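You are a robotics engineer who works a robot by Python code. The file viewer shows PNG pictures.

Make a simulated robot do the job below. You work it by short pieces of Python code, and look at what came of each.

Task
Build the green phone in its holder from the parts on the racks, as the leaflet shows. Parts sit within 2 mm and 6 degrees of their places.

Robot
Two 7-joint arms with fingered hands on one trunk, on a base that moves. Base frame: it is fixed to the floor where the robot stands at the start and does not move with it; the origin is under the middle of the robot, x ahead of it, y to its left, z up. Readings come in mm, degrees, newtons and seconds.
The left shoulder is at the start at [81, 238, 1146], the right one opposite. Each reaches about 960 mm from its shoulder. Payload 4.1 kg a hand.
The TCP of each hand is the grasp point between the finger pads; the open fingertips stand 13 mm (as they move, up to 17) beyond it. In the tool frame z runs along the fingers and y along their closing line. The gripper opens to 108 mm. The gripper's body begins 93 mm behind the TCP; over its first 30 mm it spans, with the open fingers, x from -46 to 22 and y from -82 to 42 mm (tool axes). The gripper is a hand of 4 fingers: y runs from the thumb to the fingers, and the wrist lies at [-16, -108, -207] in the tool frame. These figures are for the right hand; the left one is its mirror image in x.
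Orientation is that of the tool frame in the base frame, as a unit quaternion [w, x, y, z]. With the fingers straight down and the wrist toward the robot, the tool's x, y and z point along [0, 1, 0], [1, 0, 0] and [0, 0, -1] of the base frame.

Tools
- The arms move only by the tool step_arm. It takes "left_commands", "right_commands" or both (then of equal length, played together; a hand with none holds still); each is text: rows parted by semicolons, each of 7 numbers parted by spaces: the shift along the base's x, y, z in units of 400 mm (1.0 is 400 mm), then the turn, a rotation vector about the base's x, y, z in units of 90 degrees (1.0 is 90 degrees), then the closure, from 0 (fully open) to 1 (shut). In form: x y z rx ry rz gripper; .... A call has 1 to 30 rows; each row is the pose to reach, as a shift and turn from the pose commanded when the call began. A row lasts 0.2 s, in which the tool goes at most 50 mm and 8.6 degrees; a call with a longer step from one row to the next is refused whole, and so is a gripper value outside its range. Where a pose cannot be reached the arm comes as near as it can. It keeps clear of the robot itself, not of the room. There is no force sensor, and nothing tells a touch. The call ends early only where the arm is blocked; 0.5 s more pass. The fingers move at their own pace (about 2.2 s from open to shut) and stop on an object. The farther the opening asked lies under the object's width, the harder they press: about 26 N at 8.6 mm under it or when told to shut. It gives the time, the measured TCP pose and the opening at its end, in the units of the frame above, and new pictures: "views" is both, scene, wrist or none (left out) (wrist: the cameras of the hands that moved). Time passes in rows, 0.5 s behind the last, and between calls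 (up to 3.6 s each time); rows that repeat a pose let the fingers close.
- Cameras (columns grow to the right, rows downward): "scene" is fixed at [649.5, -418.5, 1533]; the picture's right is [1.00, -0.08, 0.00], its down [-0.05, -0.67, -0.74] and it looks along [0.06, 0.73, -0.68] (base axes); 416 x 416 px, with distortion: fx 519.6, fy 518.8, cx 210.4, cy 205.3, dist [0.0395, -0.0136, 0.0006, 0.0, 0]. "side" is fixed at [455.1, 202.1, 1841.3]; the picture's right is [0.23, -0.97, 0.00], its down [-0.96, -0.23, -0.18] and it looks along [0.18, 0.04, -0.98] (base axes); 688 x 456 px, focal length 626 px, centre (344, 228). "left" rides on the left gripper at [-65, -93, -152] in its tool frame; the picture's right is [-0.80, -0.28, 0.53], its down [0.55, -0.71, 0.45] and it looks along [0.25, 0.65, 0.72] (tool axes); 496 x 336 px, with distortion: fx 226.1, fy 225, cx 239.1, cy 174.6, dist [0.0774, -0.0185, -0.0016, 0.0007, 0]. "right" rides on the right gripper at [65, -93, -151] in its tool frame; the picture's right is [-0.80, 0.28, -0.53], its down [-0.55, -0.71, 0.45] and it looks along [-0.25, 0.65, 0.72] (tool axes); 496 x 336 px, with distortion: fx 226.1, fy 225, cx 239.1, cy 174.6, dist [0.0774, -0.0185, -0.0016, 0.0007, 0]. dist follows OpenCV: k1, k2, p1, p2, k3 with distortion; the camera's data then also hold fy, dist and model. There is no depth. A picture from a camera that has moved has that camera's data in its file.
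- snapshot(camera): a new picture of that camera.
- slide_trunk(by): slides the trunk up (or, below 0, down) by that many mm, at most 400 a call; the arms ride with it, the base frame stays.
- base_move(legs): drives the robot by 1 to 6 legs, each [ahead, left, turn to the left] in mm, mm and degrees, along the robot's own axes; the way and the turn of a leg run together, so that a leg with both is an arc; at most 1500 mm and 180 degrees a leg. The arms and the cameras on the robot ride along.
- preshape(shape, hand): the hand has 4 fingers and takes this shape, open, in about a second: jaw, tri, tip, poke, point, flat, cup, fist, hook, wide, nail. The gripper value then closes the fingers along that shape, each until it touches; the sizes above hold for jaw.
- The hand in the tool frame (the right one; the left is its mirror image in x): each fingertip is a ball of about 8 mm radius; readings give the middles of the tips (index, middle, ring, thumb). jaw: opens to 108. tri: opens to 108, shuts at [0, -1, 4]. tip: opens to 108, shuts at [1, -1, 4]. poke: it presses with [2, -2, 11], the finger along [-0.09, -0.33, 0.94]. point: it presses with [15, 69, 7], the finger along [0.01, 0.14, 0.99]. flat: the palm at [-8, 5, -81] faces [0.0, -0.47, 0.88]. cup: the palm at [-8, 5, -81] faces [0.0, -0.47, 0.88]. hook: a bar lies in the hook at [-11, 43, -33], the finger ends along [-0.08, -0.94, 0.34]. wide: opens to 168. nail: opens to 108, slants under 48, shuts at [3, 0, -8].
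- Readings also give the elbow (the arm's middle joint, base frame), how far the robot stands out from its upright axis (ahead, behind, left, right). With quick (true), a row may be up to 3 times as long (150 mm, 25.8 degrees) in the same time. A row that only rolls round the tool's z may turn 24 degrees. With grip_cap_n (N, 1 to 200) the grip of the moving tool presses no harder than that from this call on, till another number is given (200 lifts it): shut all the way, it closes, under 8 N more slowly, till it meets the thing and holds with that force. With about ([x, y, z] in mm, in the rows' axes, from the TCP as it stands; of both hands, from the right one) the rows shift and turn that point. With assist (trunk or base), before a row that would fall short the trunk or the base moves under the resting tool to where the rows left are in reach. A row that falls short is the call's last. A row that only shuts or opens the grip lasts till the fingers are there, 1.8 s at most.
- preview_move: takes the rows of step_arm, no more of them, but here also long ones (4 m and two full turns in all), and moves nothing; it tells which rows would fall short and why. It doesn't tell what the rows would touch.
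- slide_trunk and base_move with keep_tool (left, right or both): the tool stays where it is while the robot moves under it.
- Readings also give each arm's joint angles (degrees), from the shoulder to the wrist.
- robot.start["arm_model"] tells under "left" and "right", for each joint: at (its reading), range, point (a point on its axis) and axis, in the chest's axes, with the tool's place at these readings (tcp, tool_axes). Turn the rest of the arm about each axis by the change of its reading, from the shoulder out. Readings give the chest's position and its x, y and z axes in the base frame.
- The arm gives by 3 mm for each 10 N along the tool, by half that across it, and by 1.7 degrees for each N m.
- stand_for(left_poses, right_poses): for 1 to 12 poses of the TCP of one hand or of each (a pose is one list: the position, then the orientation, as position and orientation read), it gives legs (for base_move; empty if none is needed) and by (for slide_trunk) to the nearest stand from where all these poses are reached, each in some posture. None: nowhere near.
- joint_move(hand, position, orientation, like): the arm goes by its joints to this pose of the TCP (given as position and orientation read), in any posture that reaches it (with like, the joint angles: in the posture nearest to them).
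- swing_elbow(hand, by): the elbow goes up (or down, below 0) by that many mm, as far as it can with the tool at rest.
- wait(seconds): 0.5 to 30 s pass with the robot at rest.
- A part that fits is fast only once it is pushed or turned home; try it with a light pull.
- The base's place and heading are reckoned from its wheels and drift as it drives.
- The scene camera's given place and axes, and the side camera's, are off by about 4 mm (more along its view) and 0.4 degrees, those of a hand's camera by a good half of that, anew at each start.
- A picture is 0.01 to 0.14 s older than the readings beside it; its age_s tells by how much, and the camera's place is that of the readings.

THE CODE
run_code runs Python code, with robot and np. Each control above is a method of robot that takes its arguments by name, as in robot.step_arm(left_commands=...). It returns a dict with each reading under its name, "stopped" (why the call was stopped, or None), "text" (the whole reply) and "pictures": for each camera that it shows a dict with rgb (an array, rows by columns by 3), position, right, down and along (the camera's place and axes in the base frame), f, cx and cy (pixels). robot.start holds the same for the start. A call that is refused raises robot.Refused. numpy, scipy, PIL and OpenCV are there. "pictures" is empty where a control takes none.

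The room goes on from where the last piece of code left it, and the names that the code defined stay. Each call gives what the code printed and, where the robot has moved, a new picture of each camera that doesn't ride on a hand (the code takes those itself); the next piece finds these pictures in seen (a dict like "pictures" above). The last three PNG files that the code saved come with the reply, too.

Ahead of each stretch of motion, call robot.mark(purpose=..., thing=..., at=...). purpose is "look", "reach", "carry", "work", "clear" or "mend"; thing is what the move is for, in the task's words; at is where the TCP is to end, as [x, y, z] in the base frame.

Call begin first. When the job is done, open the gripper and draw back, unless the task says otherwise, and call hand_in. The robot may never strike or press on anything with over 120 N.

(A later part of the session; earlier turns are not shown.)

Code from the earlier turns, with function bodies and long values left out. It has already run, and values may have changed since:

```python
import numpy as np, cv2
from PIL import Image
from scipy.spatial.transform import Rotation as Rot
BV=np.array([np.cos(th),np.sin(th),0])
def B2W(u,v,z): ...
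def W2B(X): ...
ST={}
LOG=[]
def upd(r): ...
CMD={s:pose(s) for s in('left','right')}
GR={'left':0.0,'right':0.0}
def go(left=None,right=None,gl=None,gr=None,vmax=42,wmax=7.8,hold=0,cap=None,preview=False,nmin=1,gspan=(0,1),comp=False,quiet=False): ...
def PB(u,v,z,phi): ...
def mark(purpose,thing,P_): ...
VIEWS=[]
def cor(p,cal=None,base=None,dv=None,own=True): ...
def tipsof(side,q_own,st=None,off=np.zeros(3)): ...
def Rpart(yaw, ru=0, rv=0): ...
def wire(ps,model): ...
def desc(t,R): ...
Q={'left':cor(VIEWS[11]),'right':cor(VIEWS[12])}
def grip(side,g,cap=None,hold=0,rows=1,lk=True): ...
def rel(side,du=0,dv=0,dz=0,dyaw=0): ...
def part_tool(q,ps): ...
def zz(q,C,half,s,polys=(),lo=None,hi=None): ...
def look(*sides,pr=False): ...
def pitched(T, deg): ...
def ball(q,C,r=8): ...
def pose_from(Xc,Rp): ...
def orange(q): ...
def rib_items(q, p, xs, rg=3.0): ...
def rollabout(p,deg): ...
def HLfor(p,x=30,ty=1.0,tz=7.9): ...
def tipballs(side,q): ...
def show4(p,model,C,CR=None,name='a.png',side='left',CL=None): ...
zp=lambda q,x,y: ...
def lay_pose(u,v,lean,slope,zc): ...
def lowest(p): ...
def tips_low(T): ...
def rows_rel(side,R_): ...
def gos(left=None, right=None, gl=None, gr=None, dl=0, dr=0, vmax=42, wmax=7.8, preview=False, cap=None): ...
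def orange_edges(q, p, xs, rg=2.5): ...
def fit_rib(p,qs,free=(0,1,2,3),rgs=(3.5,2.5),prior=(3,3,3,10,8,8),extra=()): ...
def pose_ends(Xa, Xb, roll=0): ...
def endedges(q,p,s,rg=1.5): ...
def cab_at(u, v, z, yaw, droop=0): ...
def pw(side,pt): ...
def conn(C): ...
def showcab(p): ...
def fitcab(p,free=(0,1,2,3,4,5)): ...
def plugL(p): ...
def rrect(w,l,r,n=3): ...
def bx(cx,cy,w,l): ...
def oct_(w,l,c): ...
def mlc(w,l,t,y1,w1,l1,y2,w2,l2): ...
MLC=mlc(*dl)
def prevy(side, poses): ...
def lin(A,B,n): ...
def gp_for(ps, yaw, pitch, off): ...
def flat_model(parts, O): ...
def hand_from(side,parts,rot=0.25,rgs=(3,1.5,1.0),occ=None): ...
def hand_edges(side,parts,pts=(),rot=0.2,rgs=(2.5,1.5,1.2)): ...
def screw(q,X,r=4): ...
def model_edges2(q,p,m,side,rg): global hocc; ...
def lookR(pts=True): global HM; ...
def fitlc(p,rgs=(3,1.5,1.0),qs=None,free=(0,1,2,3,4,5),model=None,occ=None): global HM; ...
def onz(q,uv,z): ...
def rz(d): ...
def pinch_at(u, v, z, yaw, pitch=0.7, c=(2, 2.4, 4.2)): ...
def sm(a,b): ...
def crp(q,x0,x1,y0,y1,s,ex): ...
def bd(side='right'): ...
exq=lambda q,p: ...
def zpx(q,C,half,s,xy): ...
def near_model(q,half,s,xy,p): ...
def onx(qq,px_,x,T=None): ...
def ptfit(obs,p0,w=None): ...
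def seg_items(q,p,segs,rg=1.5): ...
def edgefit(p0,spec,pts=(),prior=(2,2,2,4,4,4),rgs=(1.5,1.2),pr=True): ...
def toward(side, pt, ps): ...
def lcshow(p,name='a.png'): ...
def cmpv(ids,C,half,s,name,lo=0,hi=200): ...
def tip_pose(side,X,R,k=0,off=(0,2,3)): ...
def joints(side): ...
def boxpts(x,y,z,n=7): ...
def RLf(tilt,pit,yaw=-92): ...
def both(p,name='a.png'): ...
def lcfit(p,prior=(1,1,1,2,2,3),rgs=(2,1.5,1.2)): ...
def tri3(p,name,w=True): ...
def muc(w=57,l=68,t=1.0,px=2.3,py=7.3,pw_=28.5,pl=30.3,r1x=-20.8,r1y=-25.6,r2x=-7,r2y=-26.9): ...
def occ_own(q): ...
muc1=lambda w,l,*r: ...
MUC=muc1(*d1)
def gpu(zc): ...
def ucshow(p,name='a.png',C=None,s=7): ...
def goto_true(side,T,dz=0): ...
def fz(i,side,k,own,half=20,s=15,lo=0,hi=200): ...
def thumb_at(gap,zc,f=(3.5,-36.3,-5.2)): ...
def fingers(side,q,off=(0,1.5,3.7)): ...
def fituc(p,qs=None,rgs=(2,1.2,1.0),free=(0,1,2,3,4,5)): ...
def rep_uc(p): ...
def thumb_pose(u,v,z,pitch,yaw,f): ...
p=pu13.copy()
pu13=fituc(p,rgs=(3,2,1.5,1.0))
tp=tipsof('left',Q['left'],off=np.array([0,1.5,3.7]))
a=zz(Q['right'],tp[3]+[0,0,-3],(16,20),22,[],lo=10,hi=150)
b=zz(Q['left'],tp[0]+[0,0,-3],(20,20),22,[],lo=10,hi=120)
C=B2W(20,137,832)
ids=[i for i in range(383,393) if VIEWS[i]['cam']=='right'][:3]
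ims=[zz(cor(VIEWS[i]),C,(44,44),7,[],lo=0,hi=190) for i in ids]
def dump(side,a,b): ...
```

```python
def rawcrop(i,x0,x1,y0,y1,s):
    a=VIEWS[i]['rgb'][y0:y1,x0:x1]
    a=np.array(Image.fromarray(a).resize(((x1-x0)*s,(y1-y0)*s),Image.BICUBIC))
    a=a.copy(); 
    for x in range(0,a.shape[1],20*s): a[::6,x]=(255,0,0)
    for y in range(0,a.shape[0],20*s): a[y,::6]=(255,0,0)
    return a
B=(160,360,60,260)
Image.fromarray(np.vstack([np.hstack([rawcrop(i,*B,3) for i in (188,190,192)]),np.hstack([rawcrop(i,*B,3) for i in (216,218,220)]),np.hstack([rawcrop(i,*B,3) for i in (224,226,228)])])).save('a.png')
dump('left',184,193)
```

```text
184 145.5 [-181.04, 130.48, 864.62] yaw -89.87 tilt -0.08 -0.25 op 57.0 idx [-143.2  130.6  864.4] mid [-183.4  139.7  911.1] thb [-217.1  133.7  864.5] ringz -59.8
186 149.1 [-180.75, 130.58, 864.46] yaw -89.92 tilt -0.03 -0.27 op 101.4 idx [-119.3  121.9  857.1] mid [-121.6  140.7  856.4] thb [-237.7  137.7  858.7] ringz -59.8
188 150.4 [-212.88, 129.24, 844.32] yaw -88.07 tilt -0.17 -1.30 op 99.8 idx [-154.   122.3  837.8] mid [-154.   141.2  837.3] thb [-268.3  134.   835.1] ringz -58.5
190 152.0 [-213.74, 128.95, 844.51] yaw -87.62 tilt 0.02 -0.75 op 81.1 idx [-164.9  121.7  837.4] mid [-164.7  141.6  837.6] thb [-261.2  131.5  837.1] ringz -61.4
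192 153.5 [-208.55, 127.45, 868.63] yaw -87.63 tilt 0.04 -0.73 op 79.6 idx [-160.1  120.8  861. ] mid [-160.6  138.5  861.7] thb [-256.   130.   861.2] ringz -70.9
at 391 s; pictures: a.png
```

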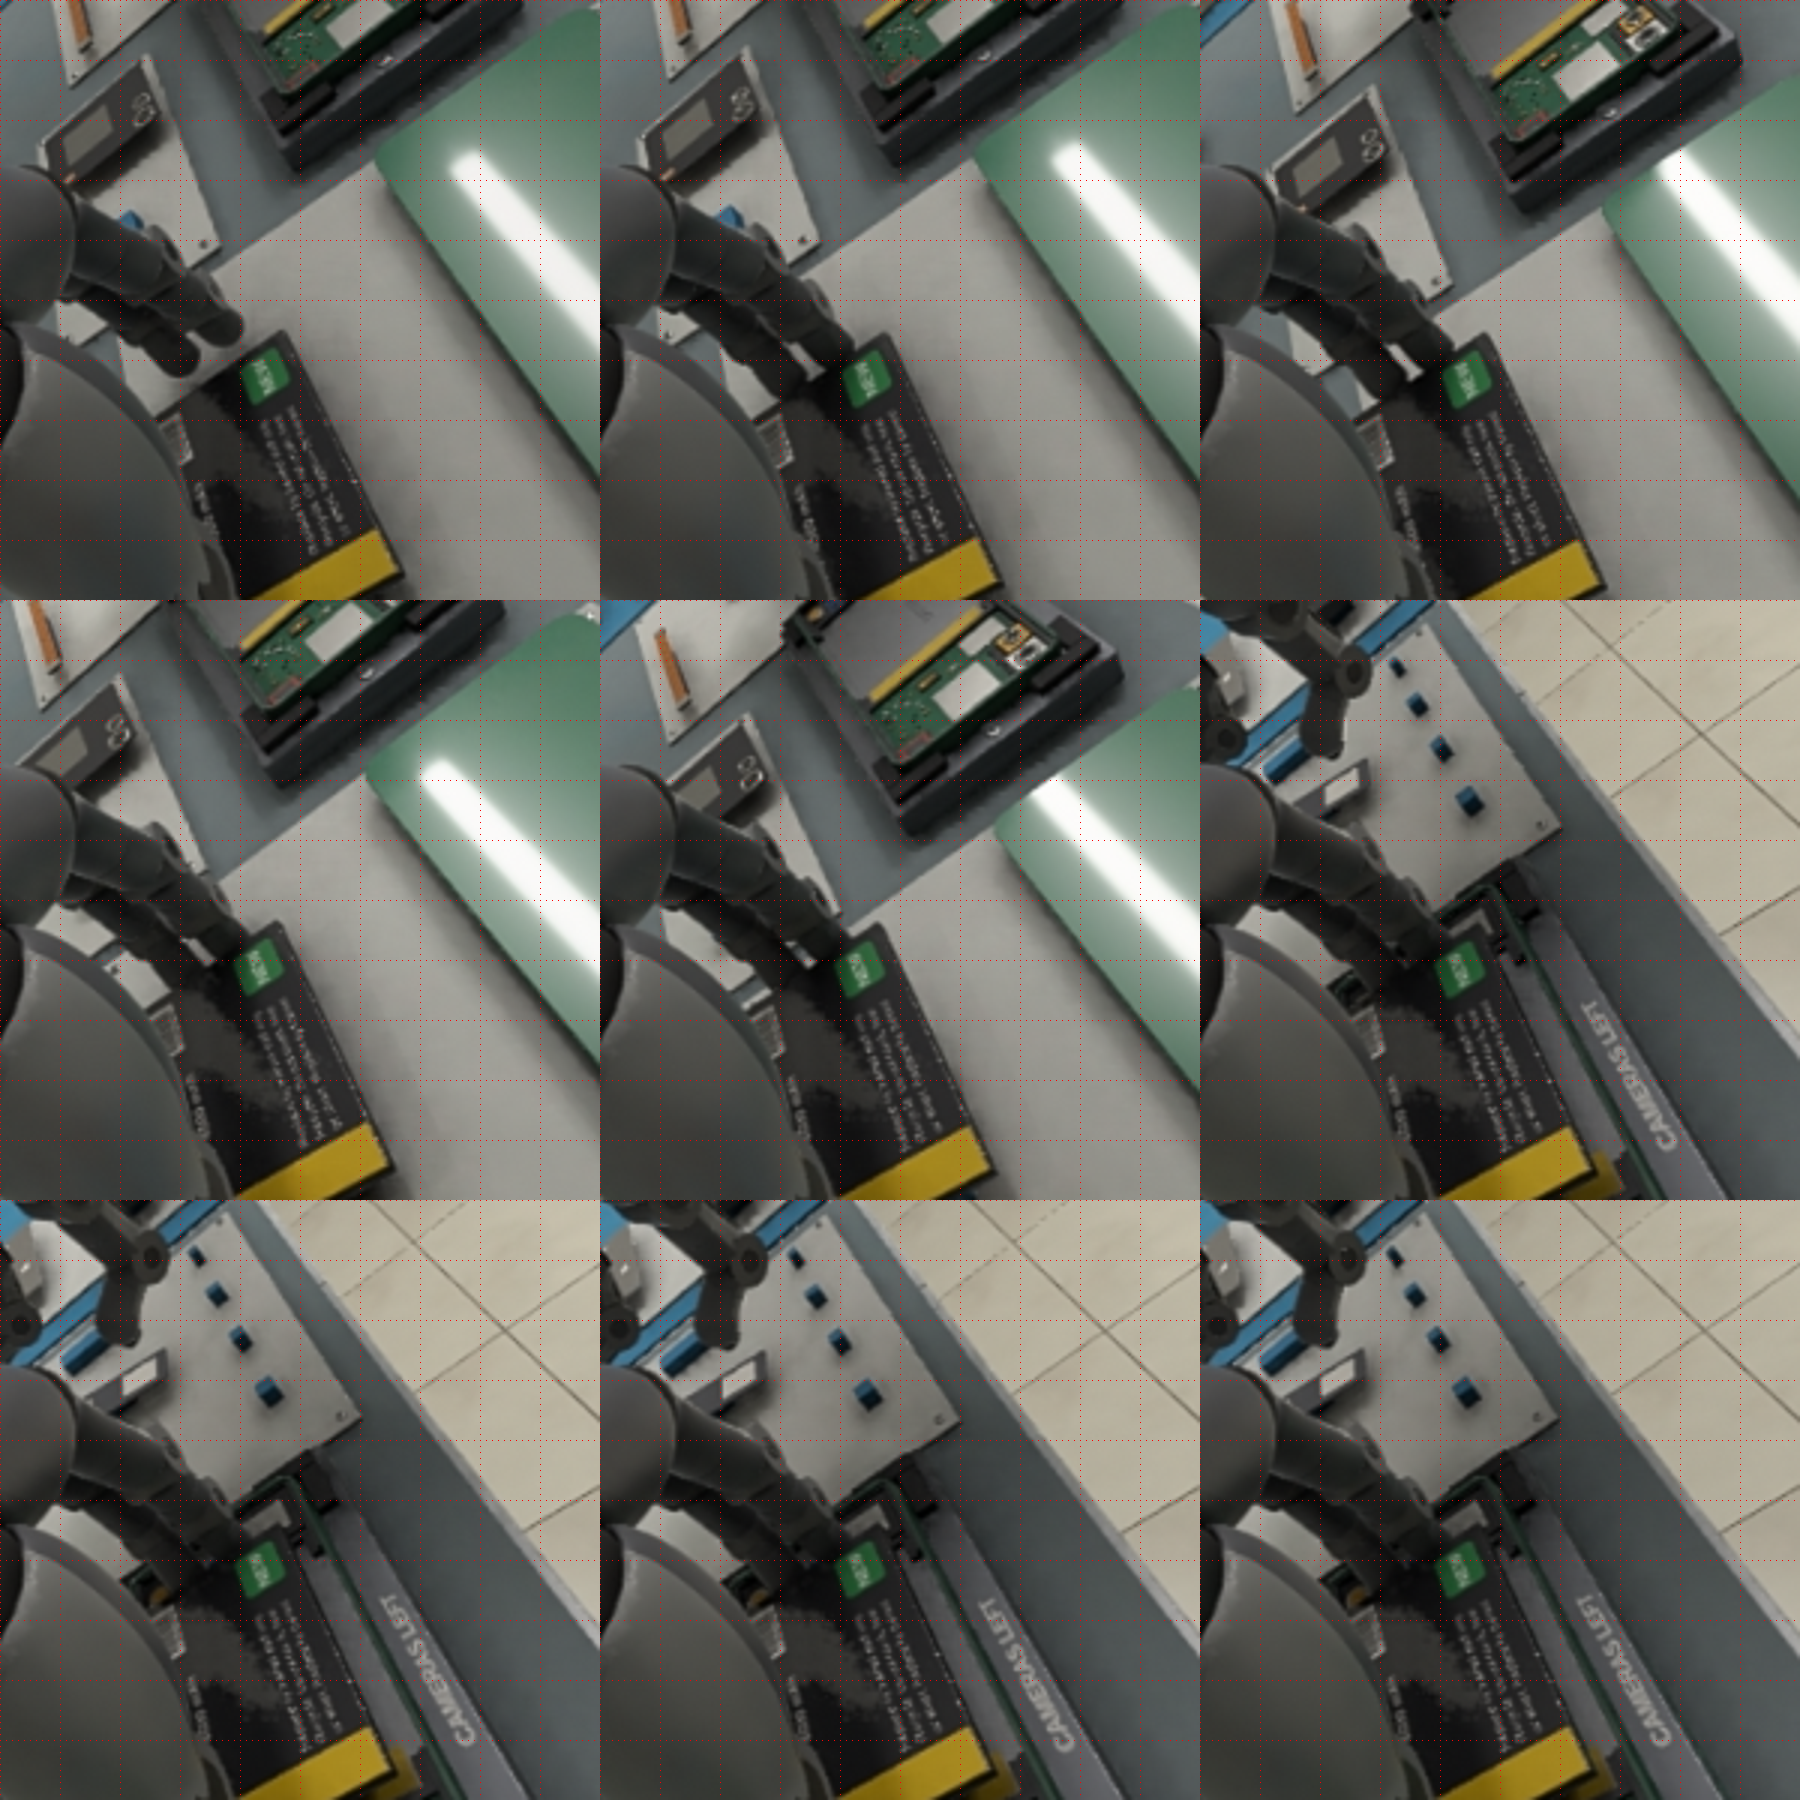

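```python
yw=pu13[3]
Tl=PB(pu13[0],pu13[1],866,yw)
Tr=PB(168,98,880,88)
Lw=[rel('left',-1.8,0.4,0.8),rel('left',-2.5,0.6,6),rel('left',-2,0,20,12),goto_true('left',Tl)]
Rw=[goto_true('right',Tr)]
go(left=Lw,right=Rw,preview=True)
print(ST['left_elbow'],ST['right_elbow'] if 'right_elbow' in ST else ST.keys())
```

```text
14 rows every row is in reach
left fingertips at the last pose, as now bent (base frame): [[777.0, 268.0, 873.0], [744.0, 276.0, 916.0], [739.0, 292.0, 926.0], [721.0, 265.0, 873.0]]
right fingertips at the last pose, as now bent (base frame): [[748.0, 141.0, 888.0], [766.0, 124.0, 932.0], [784.0, 127.0, 941.0], [763.0, 107.0, 890.0]]
[401.6, 482.3, 1014.5] [615.0, -125.1, 1375.4]
at 391 s; pictures: scene, side
```

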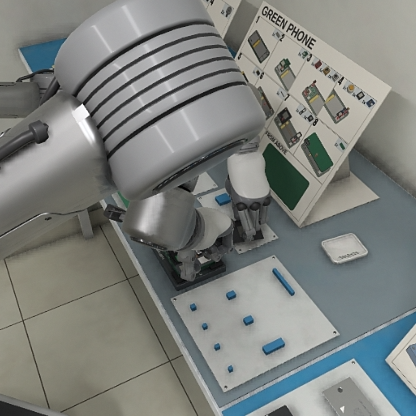

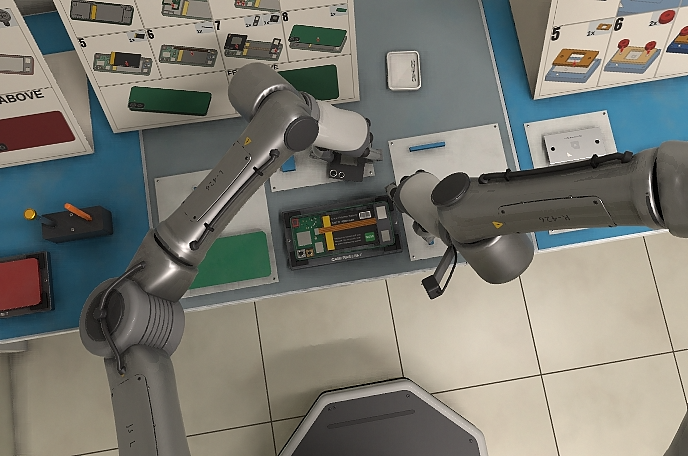

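```python
mark('mend','upper black cover',Tl)
r=go(left=Lw,right=Rw,nmin=17,quiet=True)
print(r['stopped'])
r=upd(robot.preshape(shape='tri',hand='left')); GR['left']=0
look('left','right')
pu14=fituc(pu13.copy(),rgs=(3,2,1.2,1.0)); rep_uc(pu14); print(bd('left'),ST['left_fingertips']); ucshow(pu14)
Image.fromarray(np.hstack([Q['left']['rgb'],Q['right']['rgb']])).resize((1984,672),Image.BICUBIC).save('b.png')
```

```text
None
#437 left [33.85, 148.71, 865.99] yaw -16.91 tilt 0.19 0.13 | true-cmd [-2.84, -1.42, 0.71] open 100.9 [-8.8, 56.8, 5.2] [7.2, -58.7, 2.5] [n 28 med 0.06 sd 0.12 ph [0.4, -0.15, 0.05]]
#438 right [168.95, 99.92, 881.5] yaw 87.65 tilt -0.10 -0.03 | true-cmd [-0.13, -0.55, -0.07] open 21.1 [1.9, 18.1, -6.9] [0.1, -18.8, -9.6] [n 48 med 0.10 sd 0.21 ph [0.4, -0.15, 0.05]]
pose [33.59, 149.41, 831.92, -16.87, 0.49, 0.67] dims [] sd [0.04, 0.07, 0.14, 0.1, 0.26, 0.36] | n,med px [(437, 184, 0.12), (438, 65, 0.12)]
index bench [ 59.2 202.  857.2] cover frame [ 8.9 57.8 25.1]
thumb bench [ 10.3  96.1 859.7] cover frame [ -7.2 -57.6  27.9]
(116.63, 100.9, [-8.8, 56.8, 5.2], [7.2, -58.7, 2.5], [34.2, 148.7, 865.0]) [[-8.8, 56.8, 5.2], [10.2, 53.2, 3.5], [26.9, -8.0, -59.8], [7.2, -58.7, 2.5]]
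at 396 s; pictures: scene, side, a.png, b.png
```

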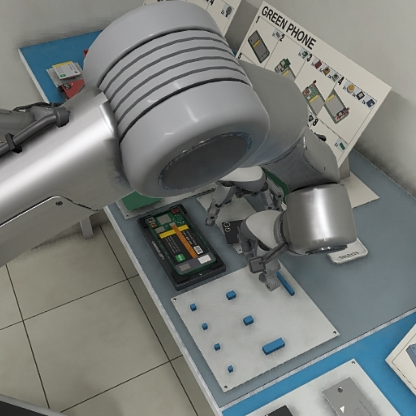

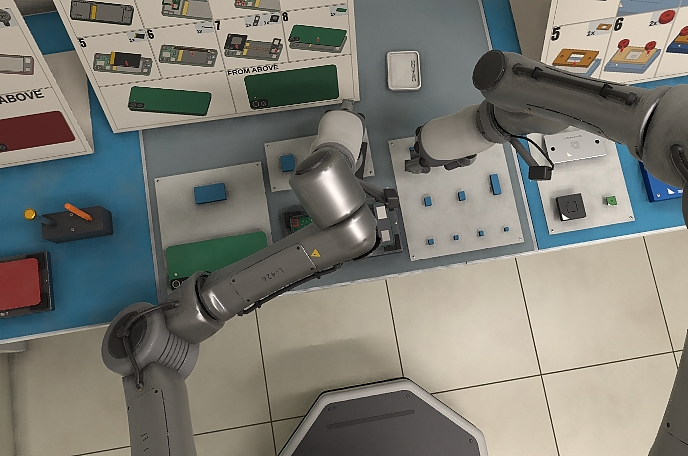

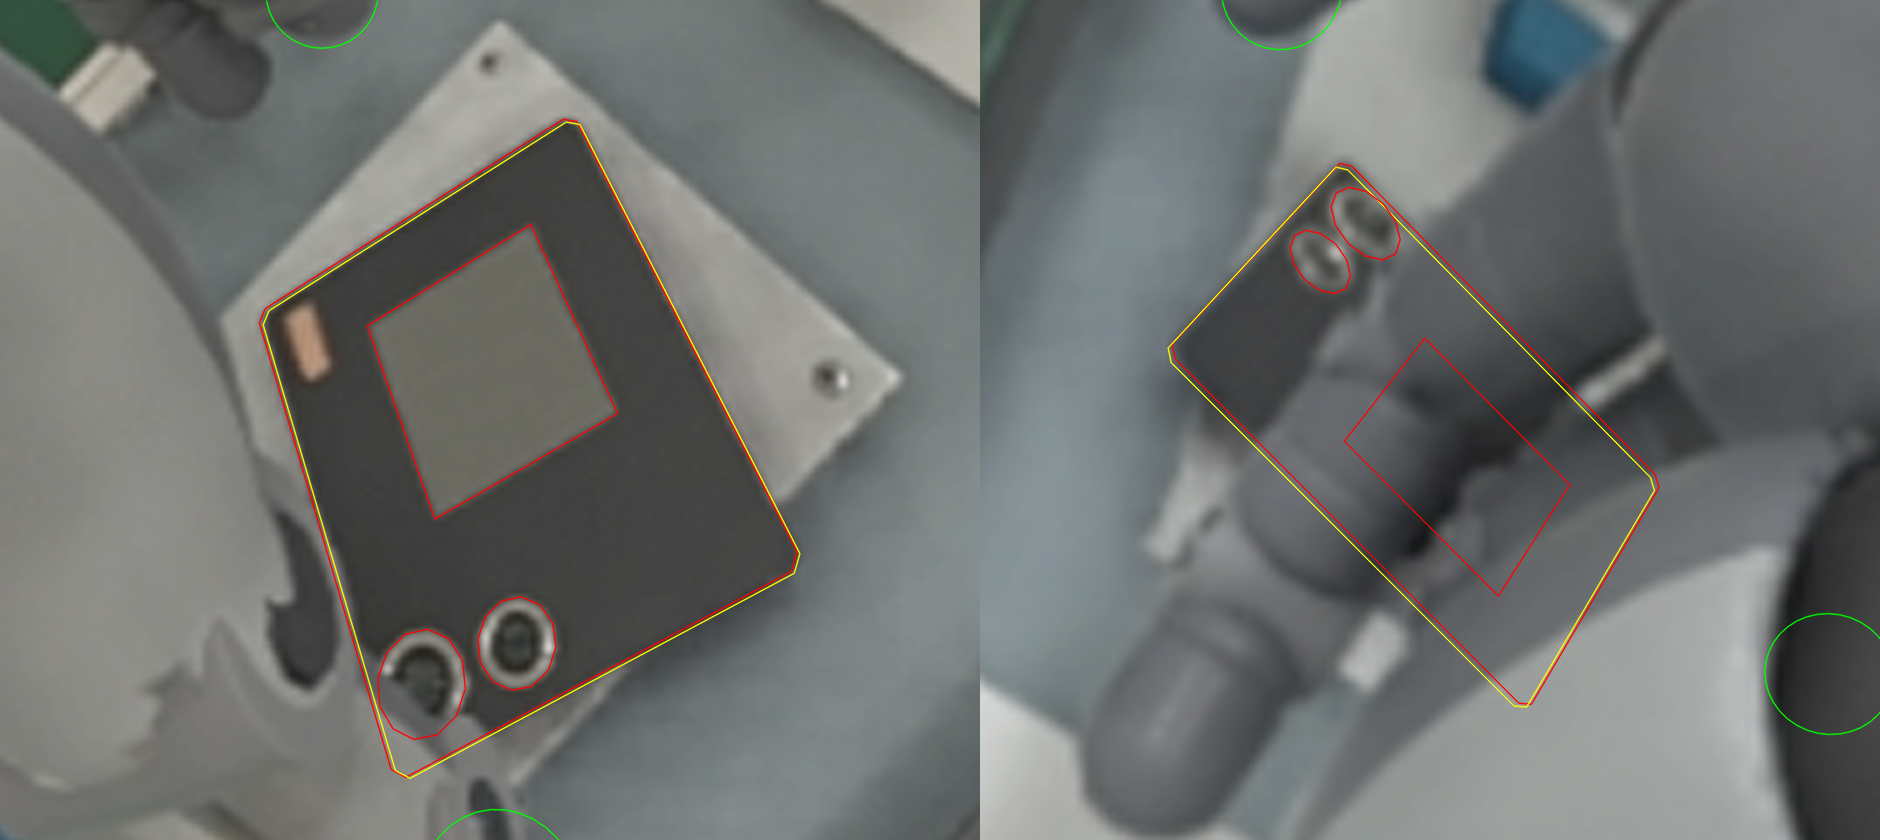

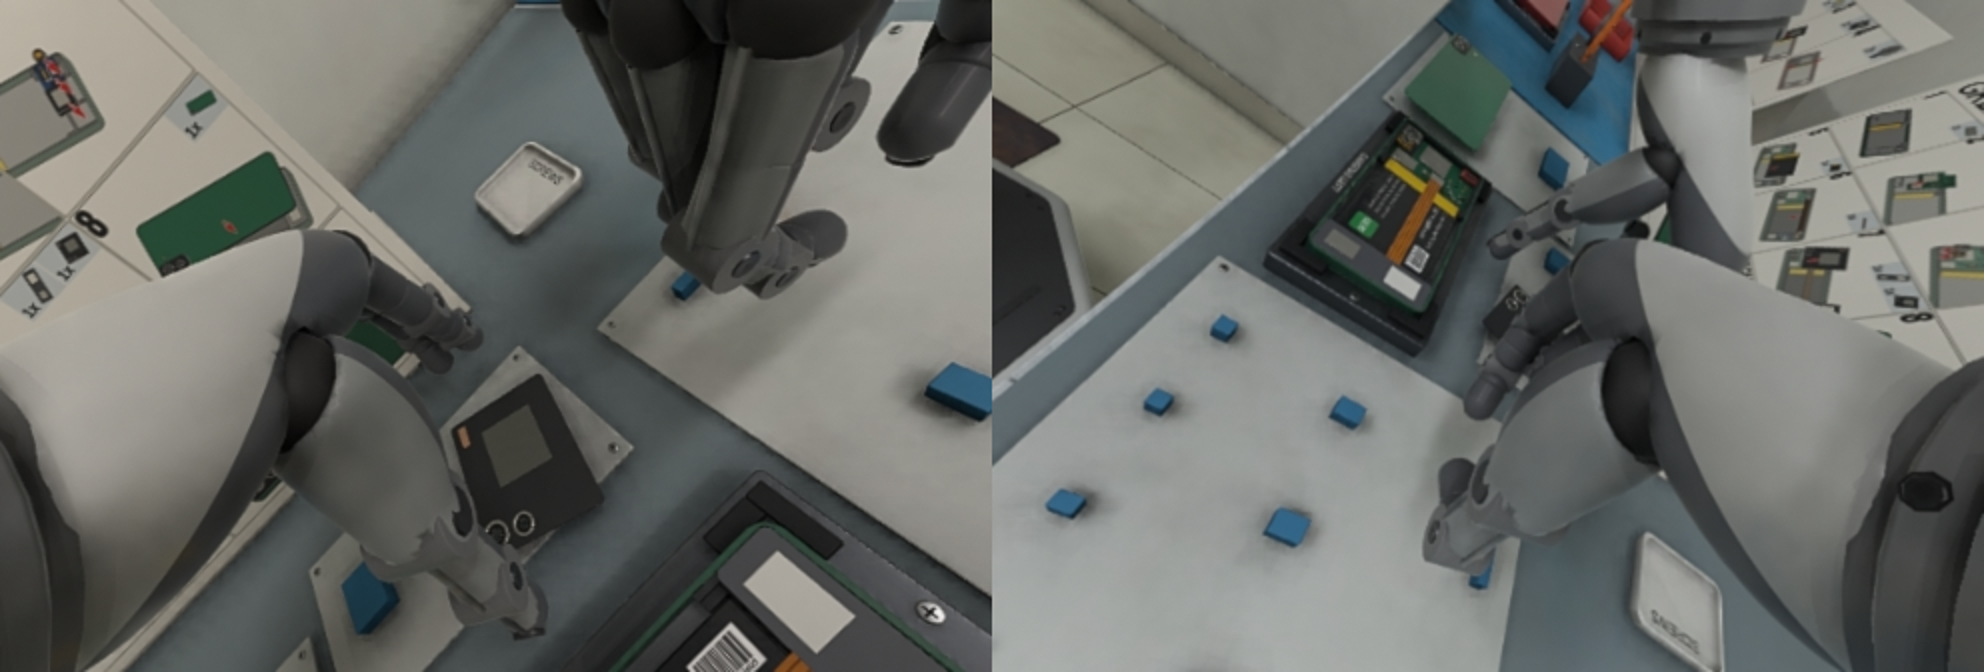

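```python
puS=np.array([33.6,149.3,832.0,-16.87,0,0])
Tg=gp_for(puS,-16.9,1.85,(2.5,0.7,6.75)); print(desc(*Tg))
mark('reach','upper black cover',Tg)
r=go(left=[goto_true('left',Tg,3.0)],gl=0.285,nmin=7,gspan=(0,0.7),cap=10,quiet=True); print(r['stopped'])
look('left','right')
def rep3(p,side='left'):
    tp=tipsof(side,Q[side],off=np.array([0,1.5,3.7])); Rp=Rpart(*p[3:6])
    for nm,t in(('index',tp[0]),('middle',tp[1]),('thumb',tp[3])): print(nm,'bench',W2B(t).round(1),'part frame',(Rp.T@(t-B2W(*p[:3]))).round(1))
def fing3(q,side='left',off=(0,1.5,4.9)):
    tp=tipsof(side,Q[side],off=np.array(off)); return [(ball(q,t),(0,255,0)) for t in tp[[0,1,3]]]
rep3(puS); print(bd('left'),ST['left_fingertips'])
edge=[(np.array([B2W(-101,117,821.8),B2W(74,117,821.8),B2W(74,204,821.8),B2W(-101,204,821.8)]),(0,255,255))]
C=B2W(30,140,832)
print(wire(puS,MUC)[0][0].shape, ball(Q['left'],C).shape)
Image.fromarray(np.hstack([zz(Q['left'],C,(75,84),6,wire(puS,MUC)+fing3(Q['left'])+edge,lo=0,hi=190),zz(Q['right'],B2W(22,110,835),(42,42),12,wire(puS,MUC)+fing3(Q['right'])+edge,lo=0,hi=190)])).save('a.png')
```

```text
[35.73, 147.7, 838.72] yaw -16.90 tilt 1.77 -0.54
None
#439 left [36.51, 146.93, 841.73] yaw -16.84 tilt 1.79 -0.56 | true-cmd [-2.06, -2.18, 0.72] open 77.0 [-8.9, 47.4, 5.4] [5.4, -45.4, 2.7] [n 28 med 0.06 sd 0.18 ph [0.4, -0.15, 0.05]]
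#440 right [169.1, 99.92, 881.38] yaw 87.63 tilt -0.12 0.02 | true-cmd [0.02, -0.54, -0.19] open 21.1 [1.9, 18.1, -6.9] [0.1, -18.8, -9.6] [n 52 med 0.14 sd 0.22 ph [0.4, -0.15, 0.05]]
index bench [ 59.3 191.4 834.2] part frame [12.3 47.8  2.2]
middle bench [ 42.  194.9 835.4] part frame [-5.3 46.1  3.4]
thumb bench [ 18.7 106.7 833.9] part frame [ -1.9 -45.1   1.9]
(93.93, 77.0, [-8.9, 47.4, 5.4], [5.4, -45.4, 2.7], [37.0, 146.9, 841.1]) [[-8.9, 47.4, 5.4], [8.7, 45.8, 4.2], [26.9, -8.0, -59.8], [5.4, -45.4, 2.7]]
(8, 3) (36, 3)
at 398 s; pictures: scene, side, a.png
```

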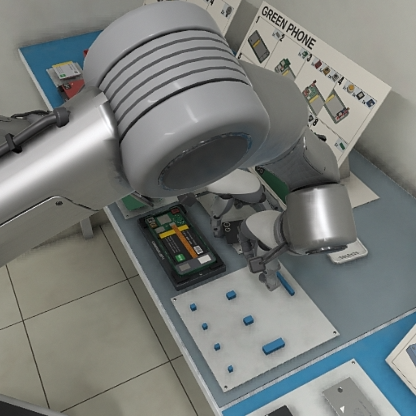

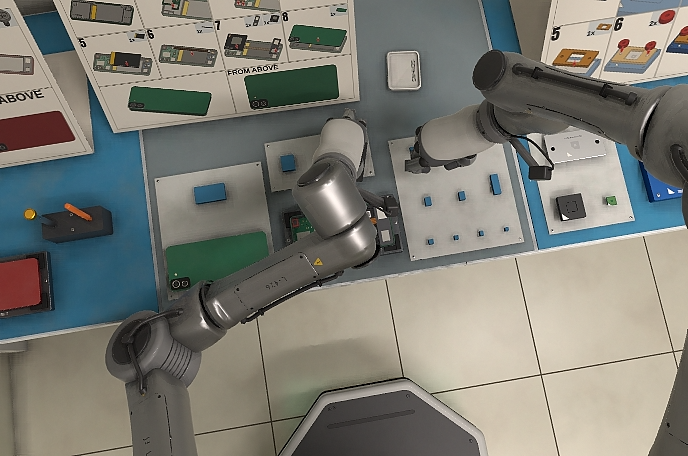

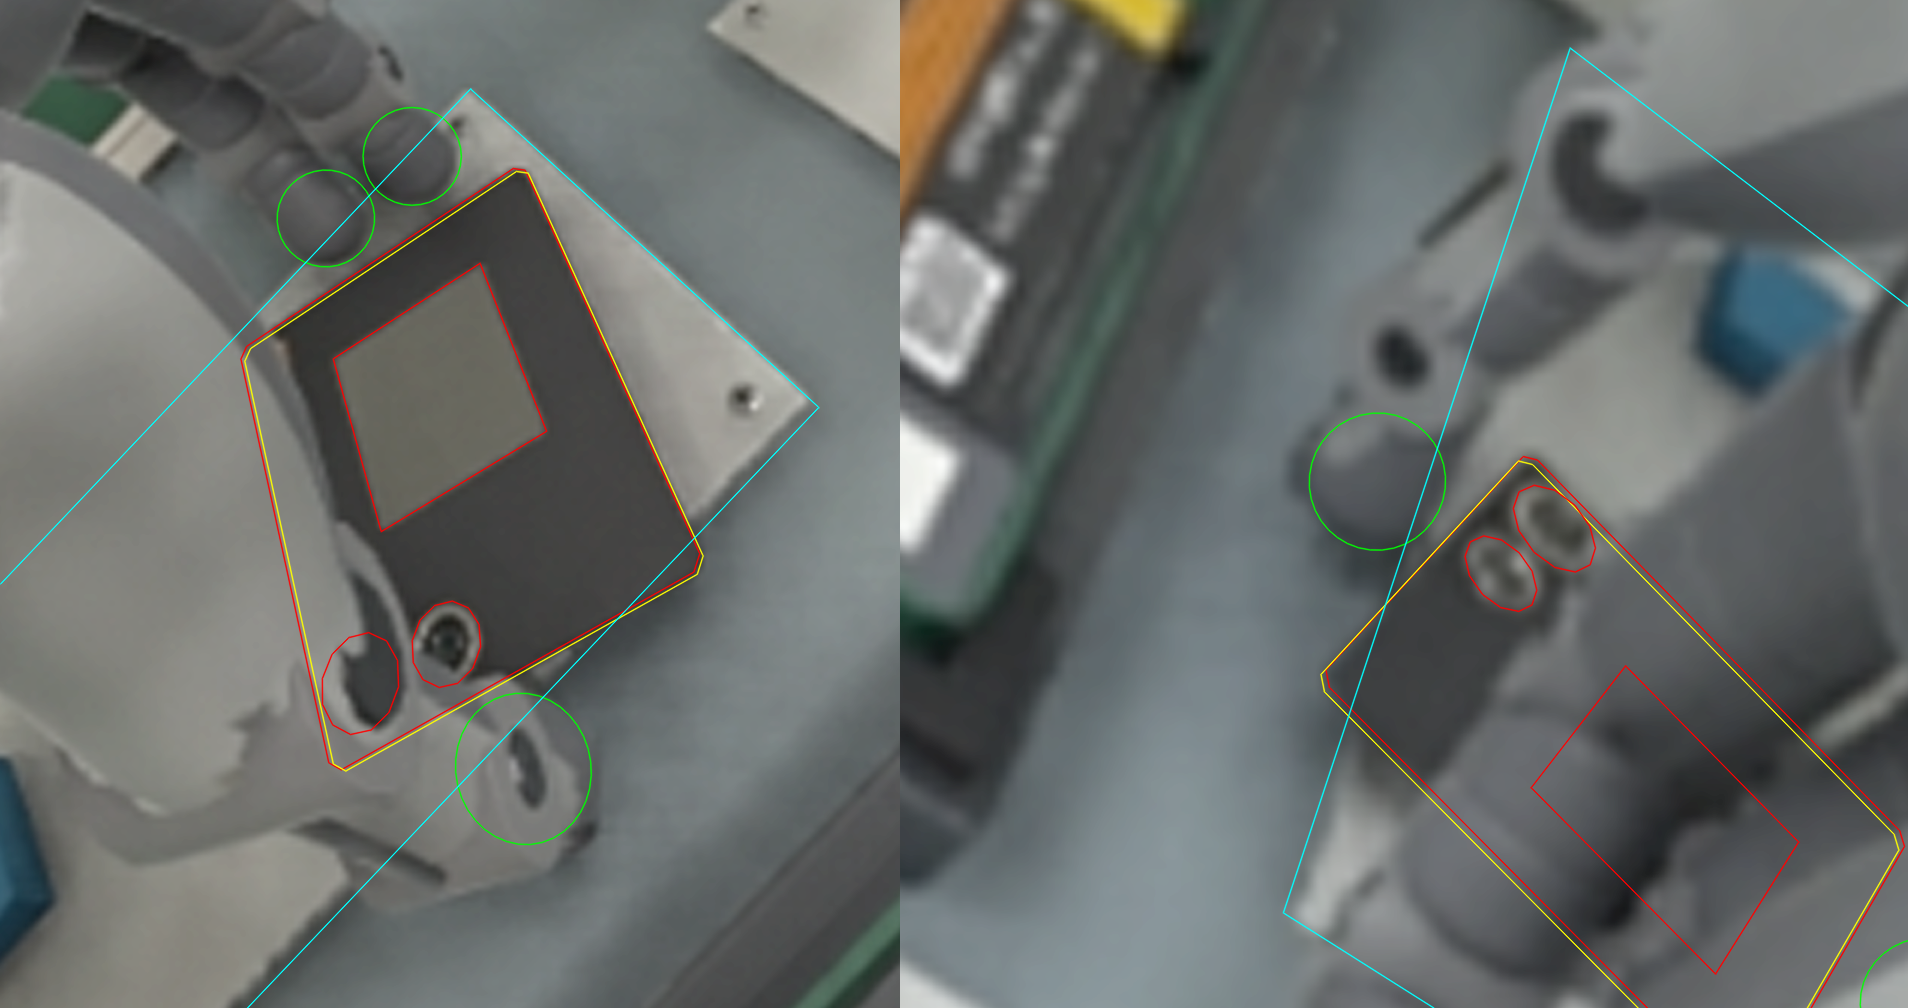

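```python
t,R=Q['left']['tool']
T2=pitched((t-0.8*R[:,1]+0.5*R[:,0]+[0,0,-3.0],R),0.5); print(desc(*T2))
r=go(left=[goto_true('left',T2)],nmin=3,quiet=True); print(r['stopped'])
look('left','right')
rep3(puS); print(bd('left'),ST['left_fingertips'])
Image.fromarray(np.hstack([zz(Q['left'],C,(75,84),6,wire(puS,MUC)+fing3(Q['left']),lo=0,hi=190),zz(Q['right'],B2W(22,110,835),(42,42),12,wire(puS,MUC)+fing3(Q['right']),lo=0,hi=190)])).save('a.png')
```

```text
[35.8, 146.31, 838.7] yaw -16.84 tilt 2.26 -0.71
None
#441 left [35.92, 146.67, 838.08] yaw -16.86 tilt 2.23 -0.76 | true-cmd [-1.94, -1.82, 0.1] open 77.5 [-8.9, 47.4, 5.4] [5.4, -45.4, 2.7] [n 29 med 0.04 sd 0.18 ph [0.4, -0.15, 0.05]]
#442 right [169.06, 99.86, 881.46] yaw 87.62 tilt -0.12 0.02 | true-cmd [-0.03, -0.6, -0.12] open 21.1 [1.9, 18.1, -6.9] [0.1, -18.8, -9.6] [n 54 med 0.10 sd 0.21 ph [0.4, -0.15, 0.05]]
index bench [ 58.7 191.2 831. ] part frame [11.9 47.4 -1. ]
middle bench [ 41.1 196.1 832.6] part frame [-6.4 46.9  0.6]
thumb bench [ 18.1 106.5 829.9] part frame [ -2.4 -45.4  -2.1]
(93.93, 77.5, [-8.9, 47.4, 5.4], [5.4, -45.4, 2.7], [35.1, 145.9, 836.9]) [[-8.9, 47.4, 5.4], [9.4, 47.0, 3.8], [26.9, -8.0, -59.8], [5.4, -45.4, 2.7]]
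at 399 s; pictures: scene, side, a.png
```

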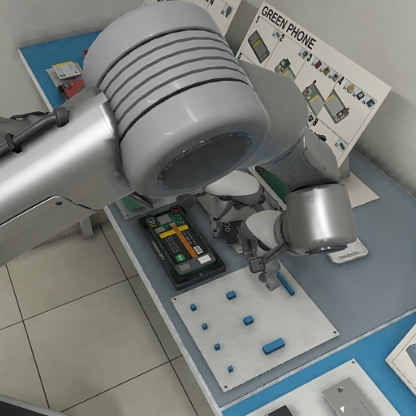

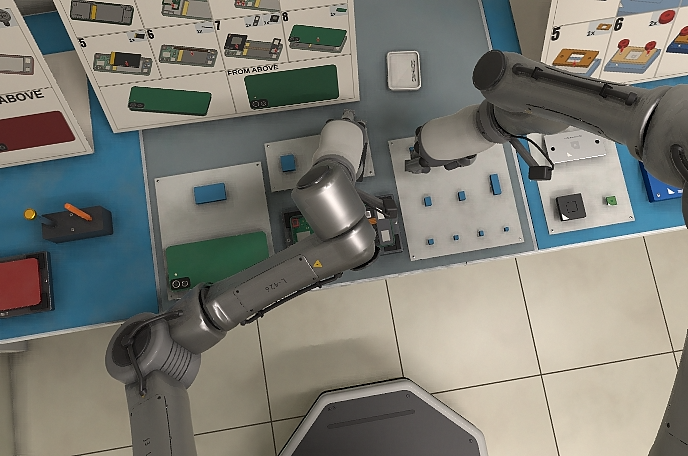

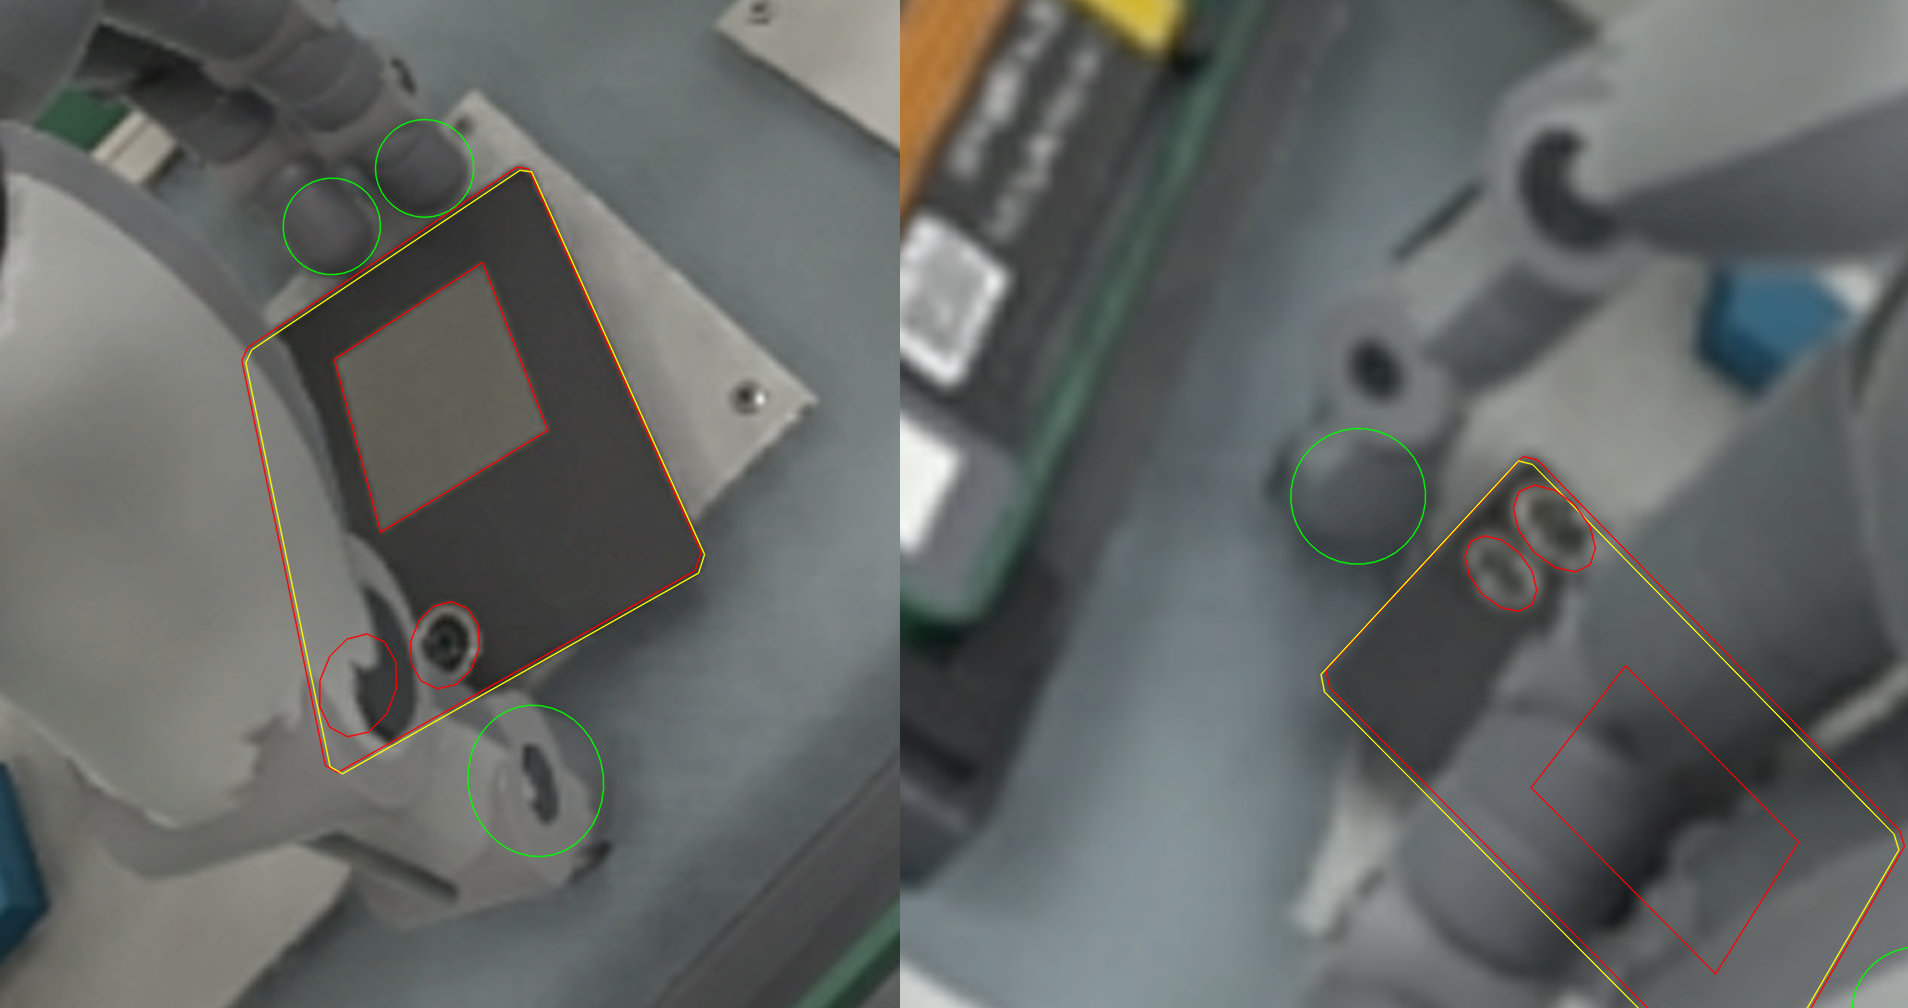

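```python
r=grip('left',0.40,cap=3.5,hold=1)
print(r['stopped'],bd('left'),ST['left_fingertips'])
pu15=fituc(puS.copy(),rgs=(3,2,1.2,1.0)); rep3(pu15)
def show3(p,Cr=None):
    C=B2W(*p[:3])-10*BV
    Cr=C-22*BV if Cr is None else Cr
    Image.fromarray(np.hstack([zz(Q['left'],C,(75,84),6,wire(p,MUC)+fing3(Q['left']),lo=0,hi=190),zz(Q['right'],Cr,(42,42),12,wire(p,MUC)+fing3(Q['right']),lo=0,hi=190)])).save('a.png')
show3(pu15)
```

```text
#443 left [35.44, 146.77, 838.45] yaw -16.84 tilt 2.26 -0.75 | true-cmd [-2.42, -1.73, 0.47] open 65.9 [-9.0, 41.1, 3.7] [4.1, -40.0, 3.0] [n 29 med 0.06 sd 0.18 ph [0.4, -0.15, 0.05]]
#444 right [169.03, 99.88, 881.43] yaw 87.63 tilt -0.12 0.01 | true-cmd [-0.06, -0.59, -0.14] open 21.1 [1.9, 18.1, -6.9] [0.1, -18.8, -9.6] [n 55 med 0.11 sd 0.21 ph [0.4, -0.15, 0.05]]
None (82.15, 65.9, [-9.0, 41.1, 3.7], [4.1, -40.0, 3.0], [34.9, 146.0, 837.2]) [[-9.0, 41.1, 3.7], [8.1, 40.7, 4.2], [26.8, -7.3, -65.8], [4.1, -40.0, 3.0]]
pose [33.74, 149.27, 833.31, -16.81, -1.27, 1.93] dims [] sd [0.04, 0.11, 0.15, 0.1, 0.3, 0.31] | n,med px [(443, 120, 0.11), (444, 44, 0.11)]
index bench [ 56.5 185.2 832.8] part frame [11.4 40.9  1.1]
middle bench [ 40.  189.8 832.3] part frame [-5.7 40.6  0.1]
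thumb bench [ 20.5 111.4 830.2] part frame [ -1.7 -40.   -4.4]
at 400 s; pictures: scene, side, a.png
```

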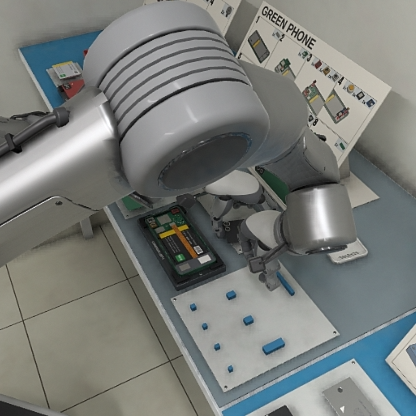

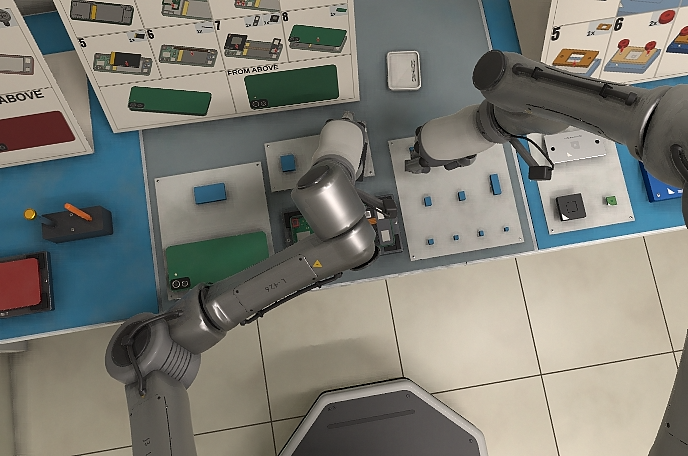

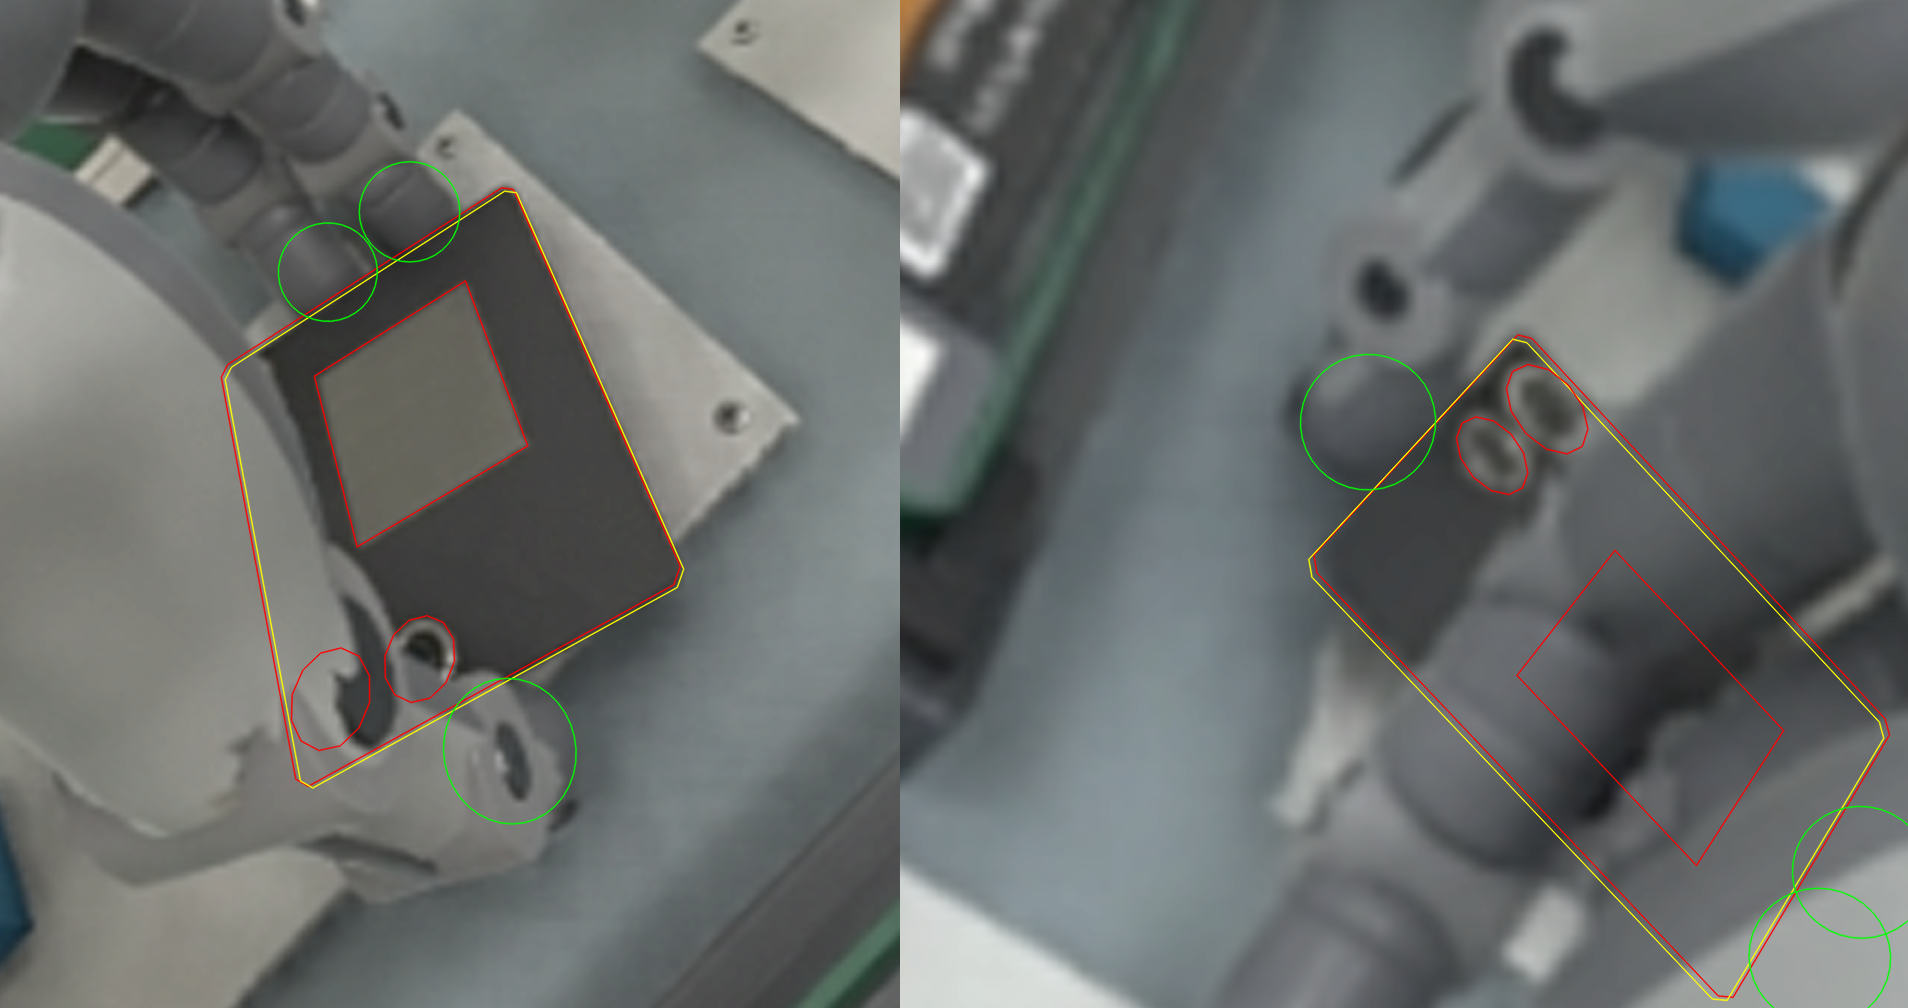

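```python
mark('carry','upper black cover',PB(-43.3,31,856,0))
def rows_T(side,Ts,g=None,cap=None):
    p0,R0=CMD[side]; g=[GR[side]]*len(Ts) if g is None else g
    rows=[' '.join('%.6f'%a for a in list((p-p0)/400)+list(np.degrees(Rot.from_matrix(R@R0.T).as_rotvec())/90))+' %.4f'%gg for (p,R),gg in zip(Ts,g)]
    kw={side+'_commands':'; '.join(rows)}
    if cap: kw['grip_cap_n']=cap
    r=upd(robot.step_arm(**kw)); CMD[side]=Ts[-1]; GR[side]=g[-1]
    LOG.append((dict(ST),{s:CMD[s] for s in CMD},dict(GR))); return r
ptA=part_tool(Q['left'],pu15); print(ptA[0].round(2))
Ts=[pitched(rel('left',0,0,dz),pp) for dz,pp in ((-0.5,-0.6),(-0.8,-1.0),(-0.8,-1.0),(0,-1.0),(1.5,-0.7),(3.5,-0.3),(5.2,0),(6,0))]
r=rows_T('left',Ts); print(r['stopped'],bd('left'),ST['left_fingertips'])
look('left','right')
p0=np.array(pw('left',ptA)); print(p0.round(2))
pu16=fituc(p0,rgs=(3,2,1.2,1.0)); rep3(pu16); show3(pu16)
print(part_tool(Q['left'],pu16)[0].round(2))
```

```text
[2.4 1.7 5.2]
None (82.15, 65.8, [-9.0, 41.1, 3.7], [4.1, -40.0, 3.0], [36.1, 146.5, 843.6]) [[-9.0, 41.1, 3.7], [8.1, 40.7, 4.2], [26.8, -7.3, -65.8], [4.1, -40.0, 3.0]]
#445 left [35.79, 146.21, 843.98] yaw -16.81 tilt 2.29 -0.40 | true-cmd [-2.07, -2.28, -0.0] open 65.8 [-9.0, 41.1, 3.7] [4.1, -40.0, 3.0] [n 28 med 0.05 sd 0.18 ph [0.4, -0.15, 0.05]]
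#446 right [168.98, 99.86, 881.49] yaw 87.62 tilt -0.11 0.00 | true-cmd [-0.11, -0.6, -0.08] open 21.1 [1.9, 18.1, -6.9] [0.1, -18.8, -9.6] [n 54 med 0.12 sd 0.21 ph [0.4, -0.15, 0.05]]
[ 34.  148.7 838.9 -16.8  -1.2   2.3]
pose [34.16, 148.51, 839.0, -16.85, -1.22, 2.39] dims [] sd [0.04, 0.11, 0.15, 0.09, 0.24, 0.33] | n,med px [(445, 129, 0.11), (446, 42, 0.13)]
index bench [ 56.8 184.7 838.3] part frame [11.2 41.1  1. ]
middle bench [ 40.3 189.2 837.8] part frame [-5.9 40.8 -0. ]
thumb bench [ 20.8 110.8 835.8] part frame [ -1.8 -39.8  -4.6]
[2.2 1.5 5.1]
at 403 s; pictures: scene, side, a.png
```

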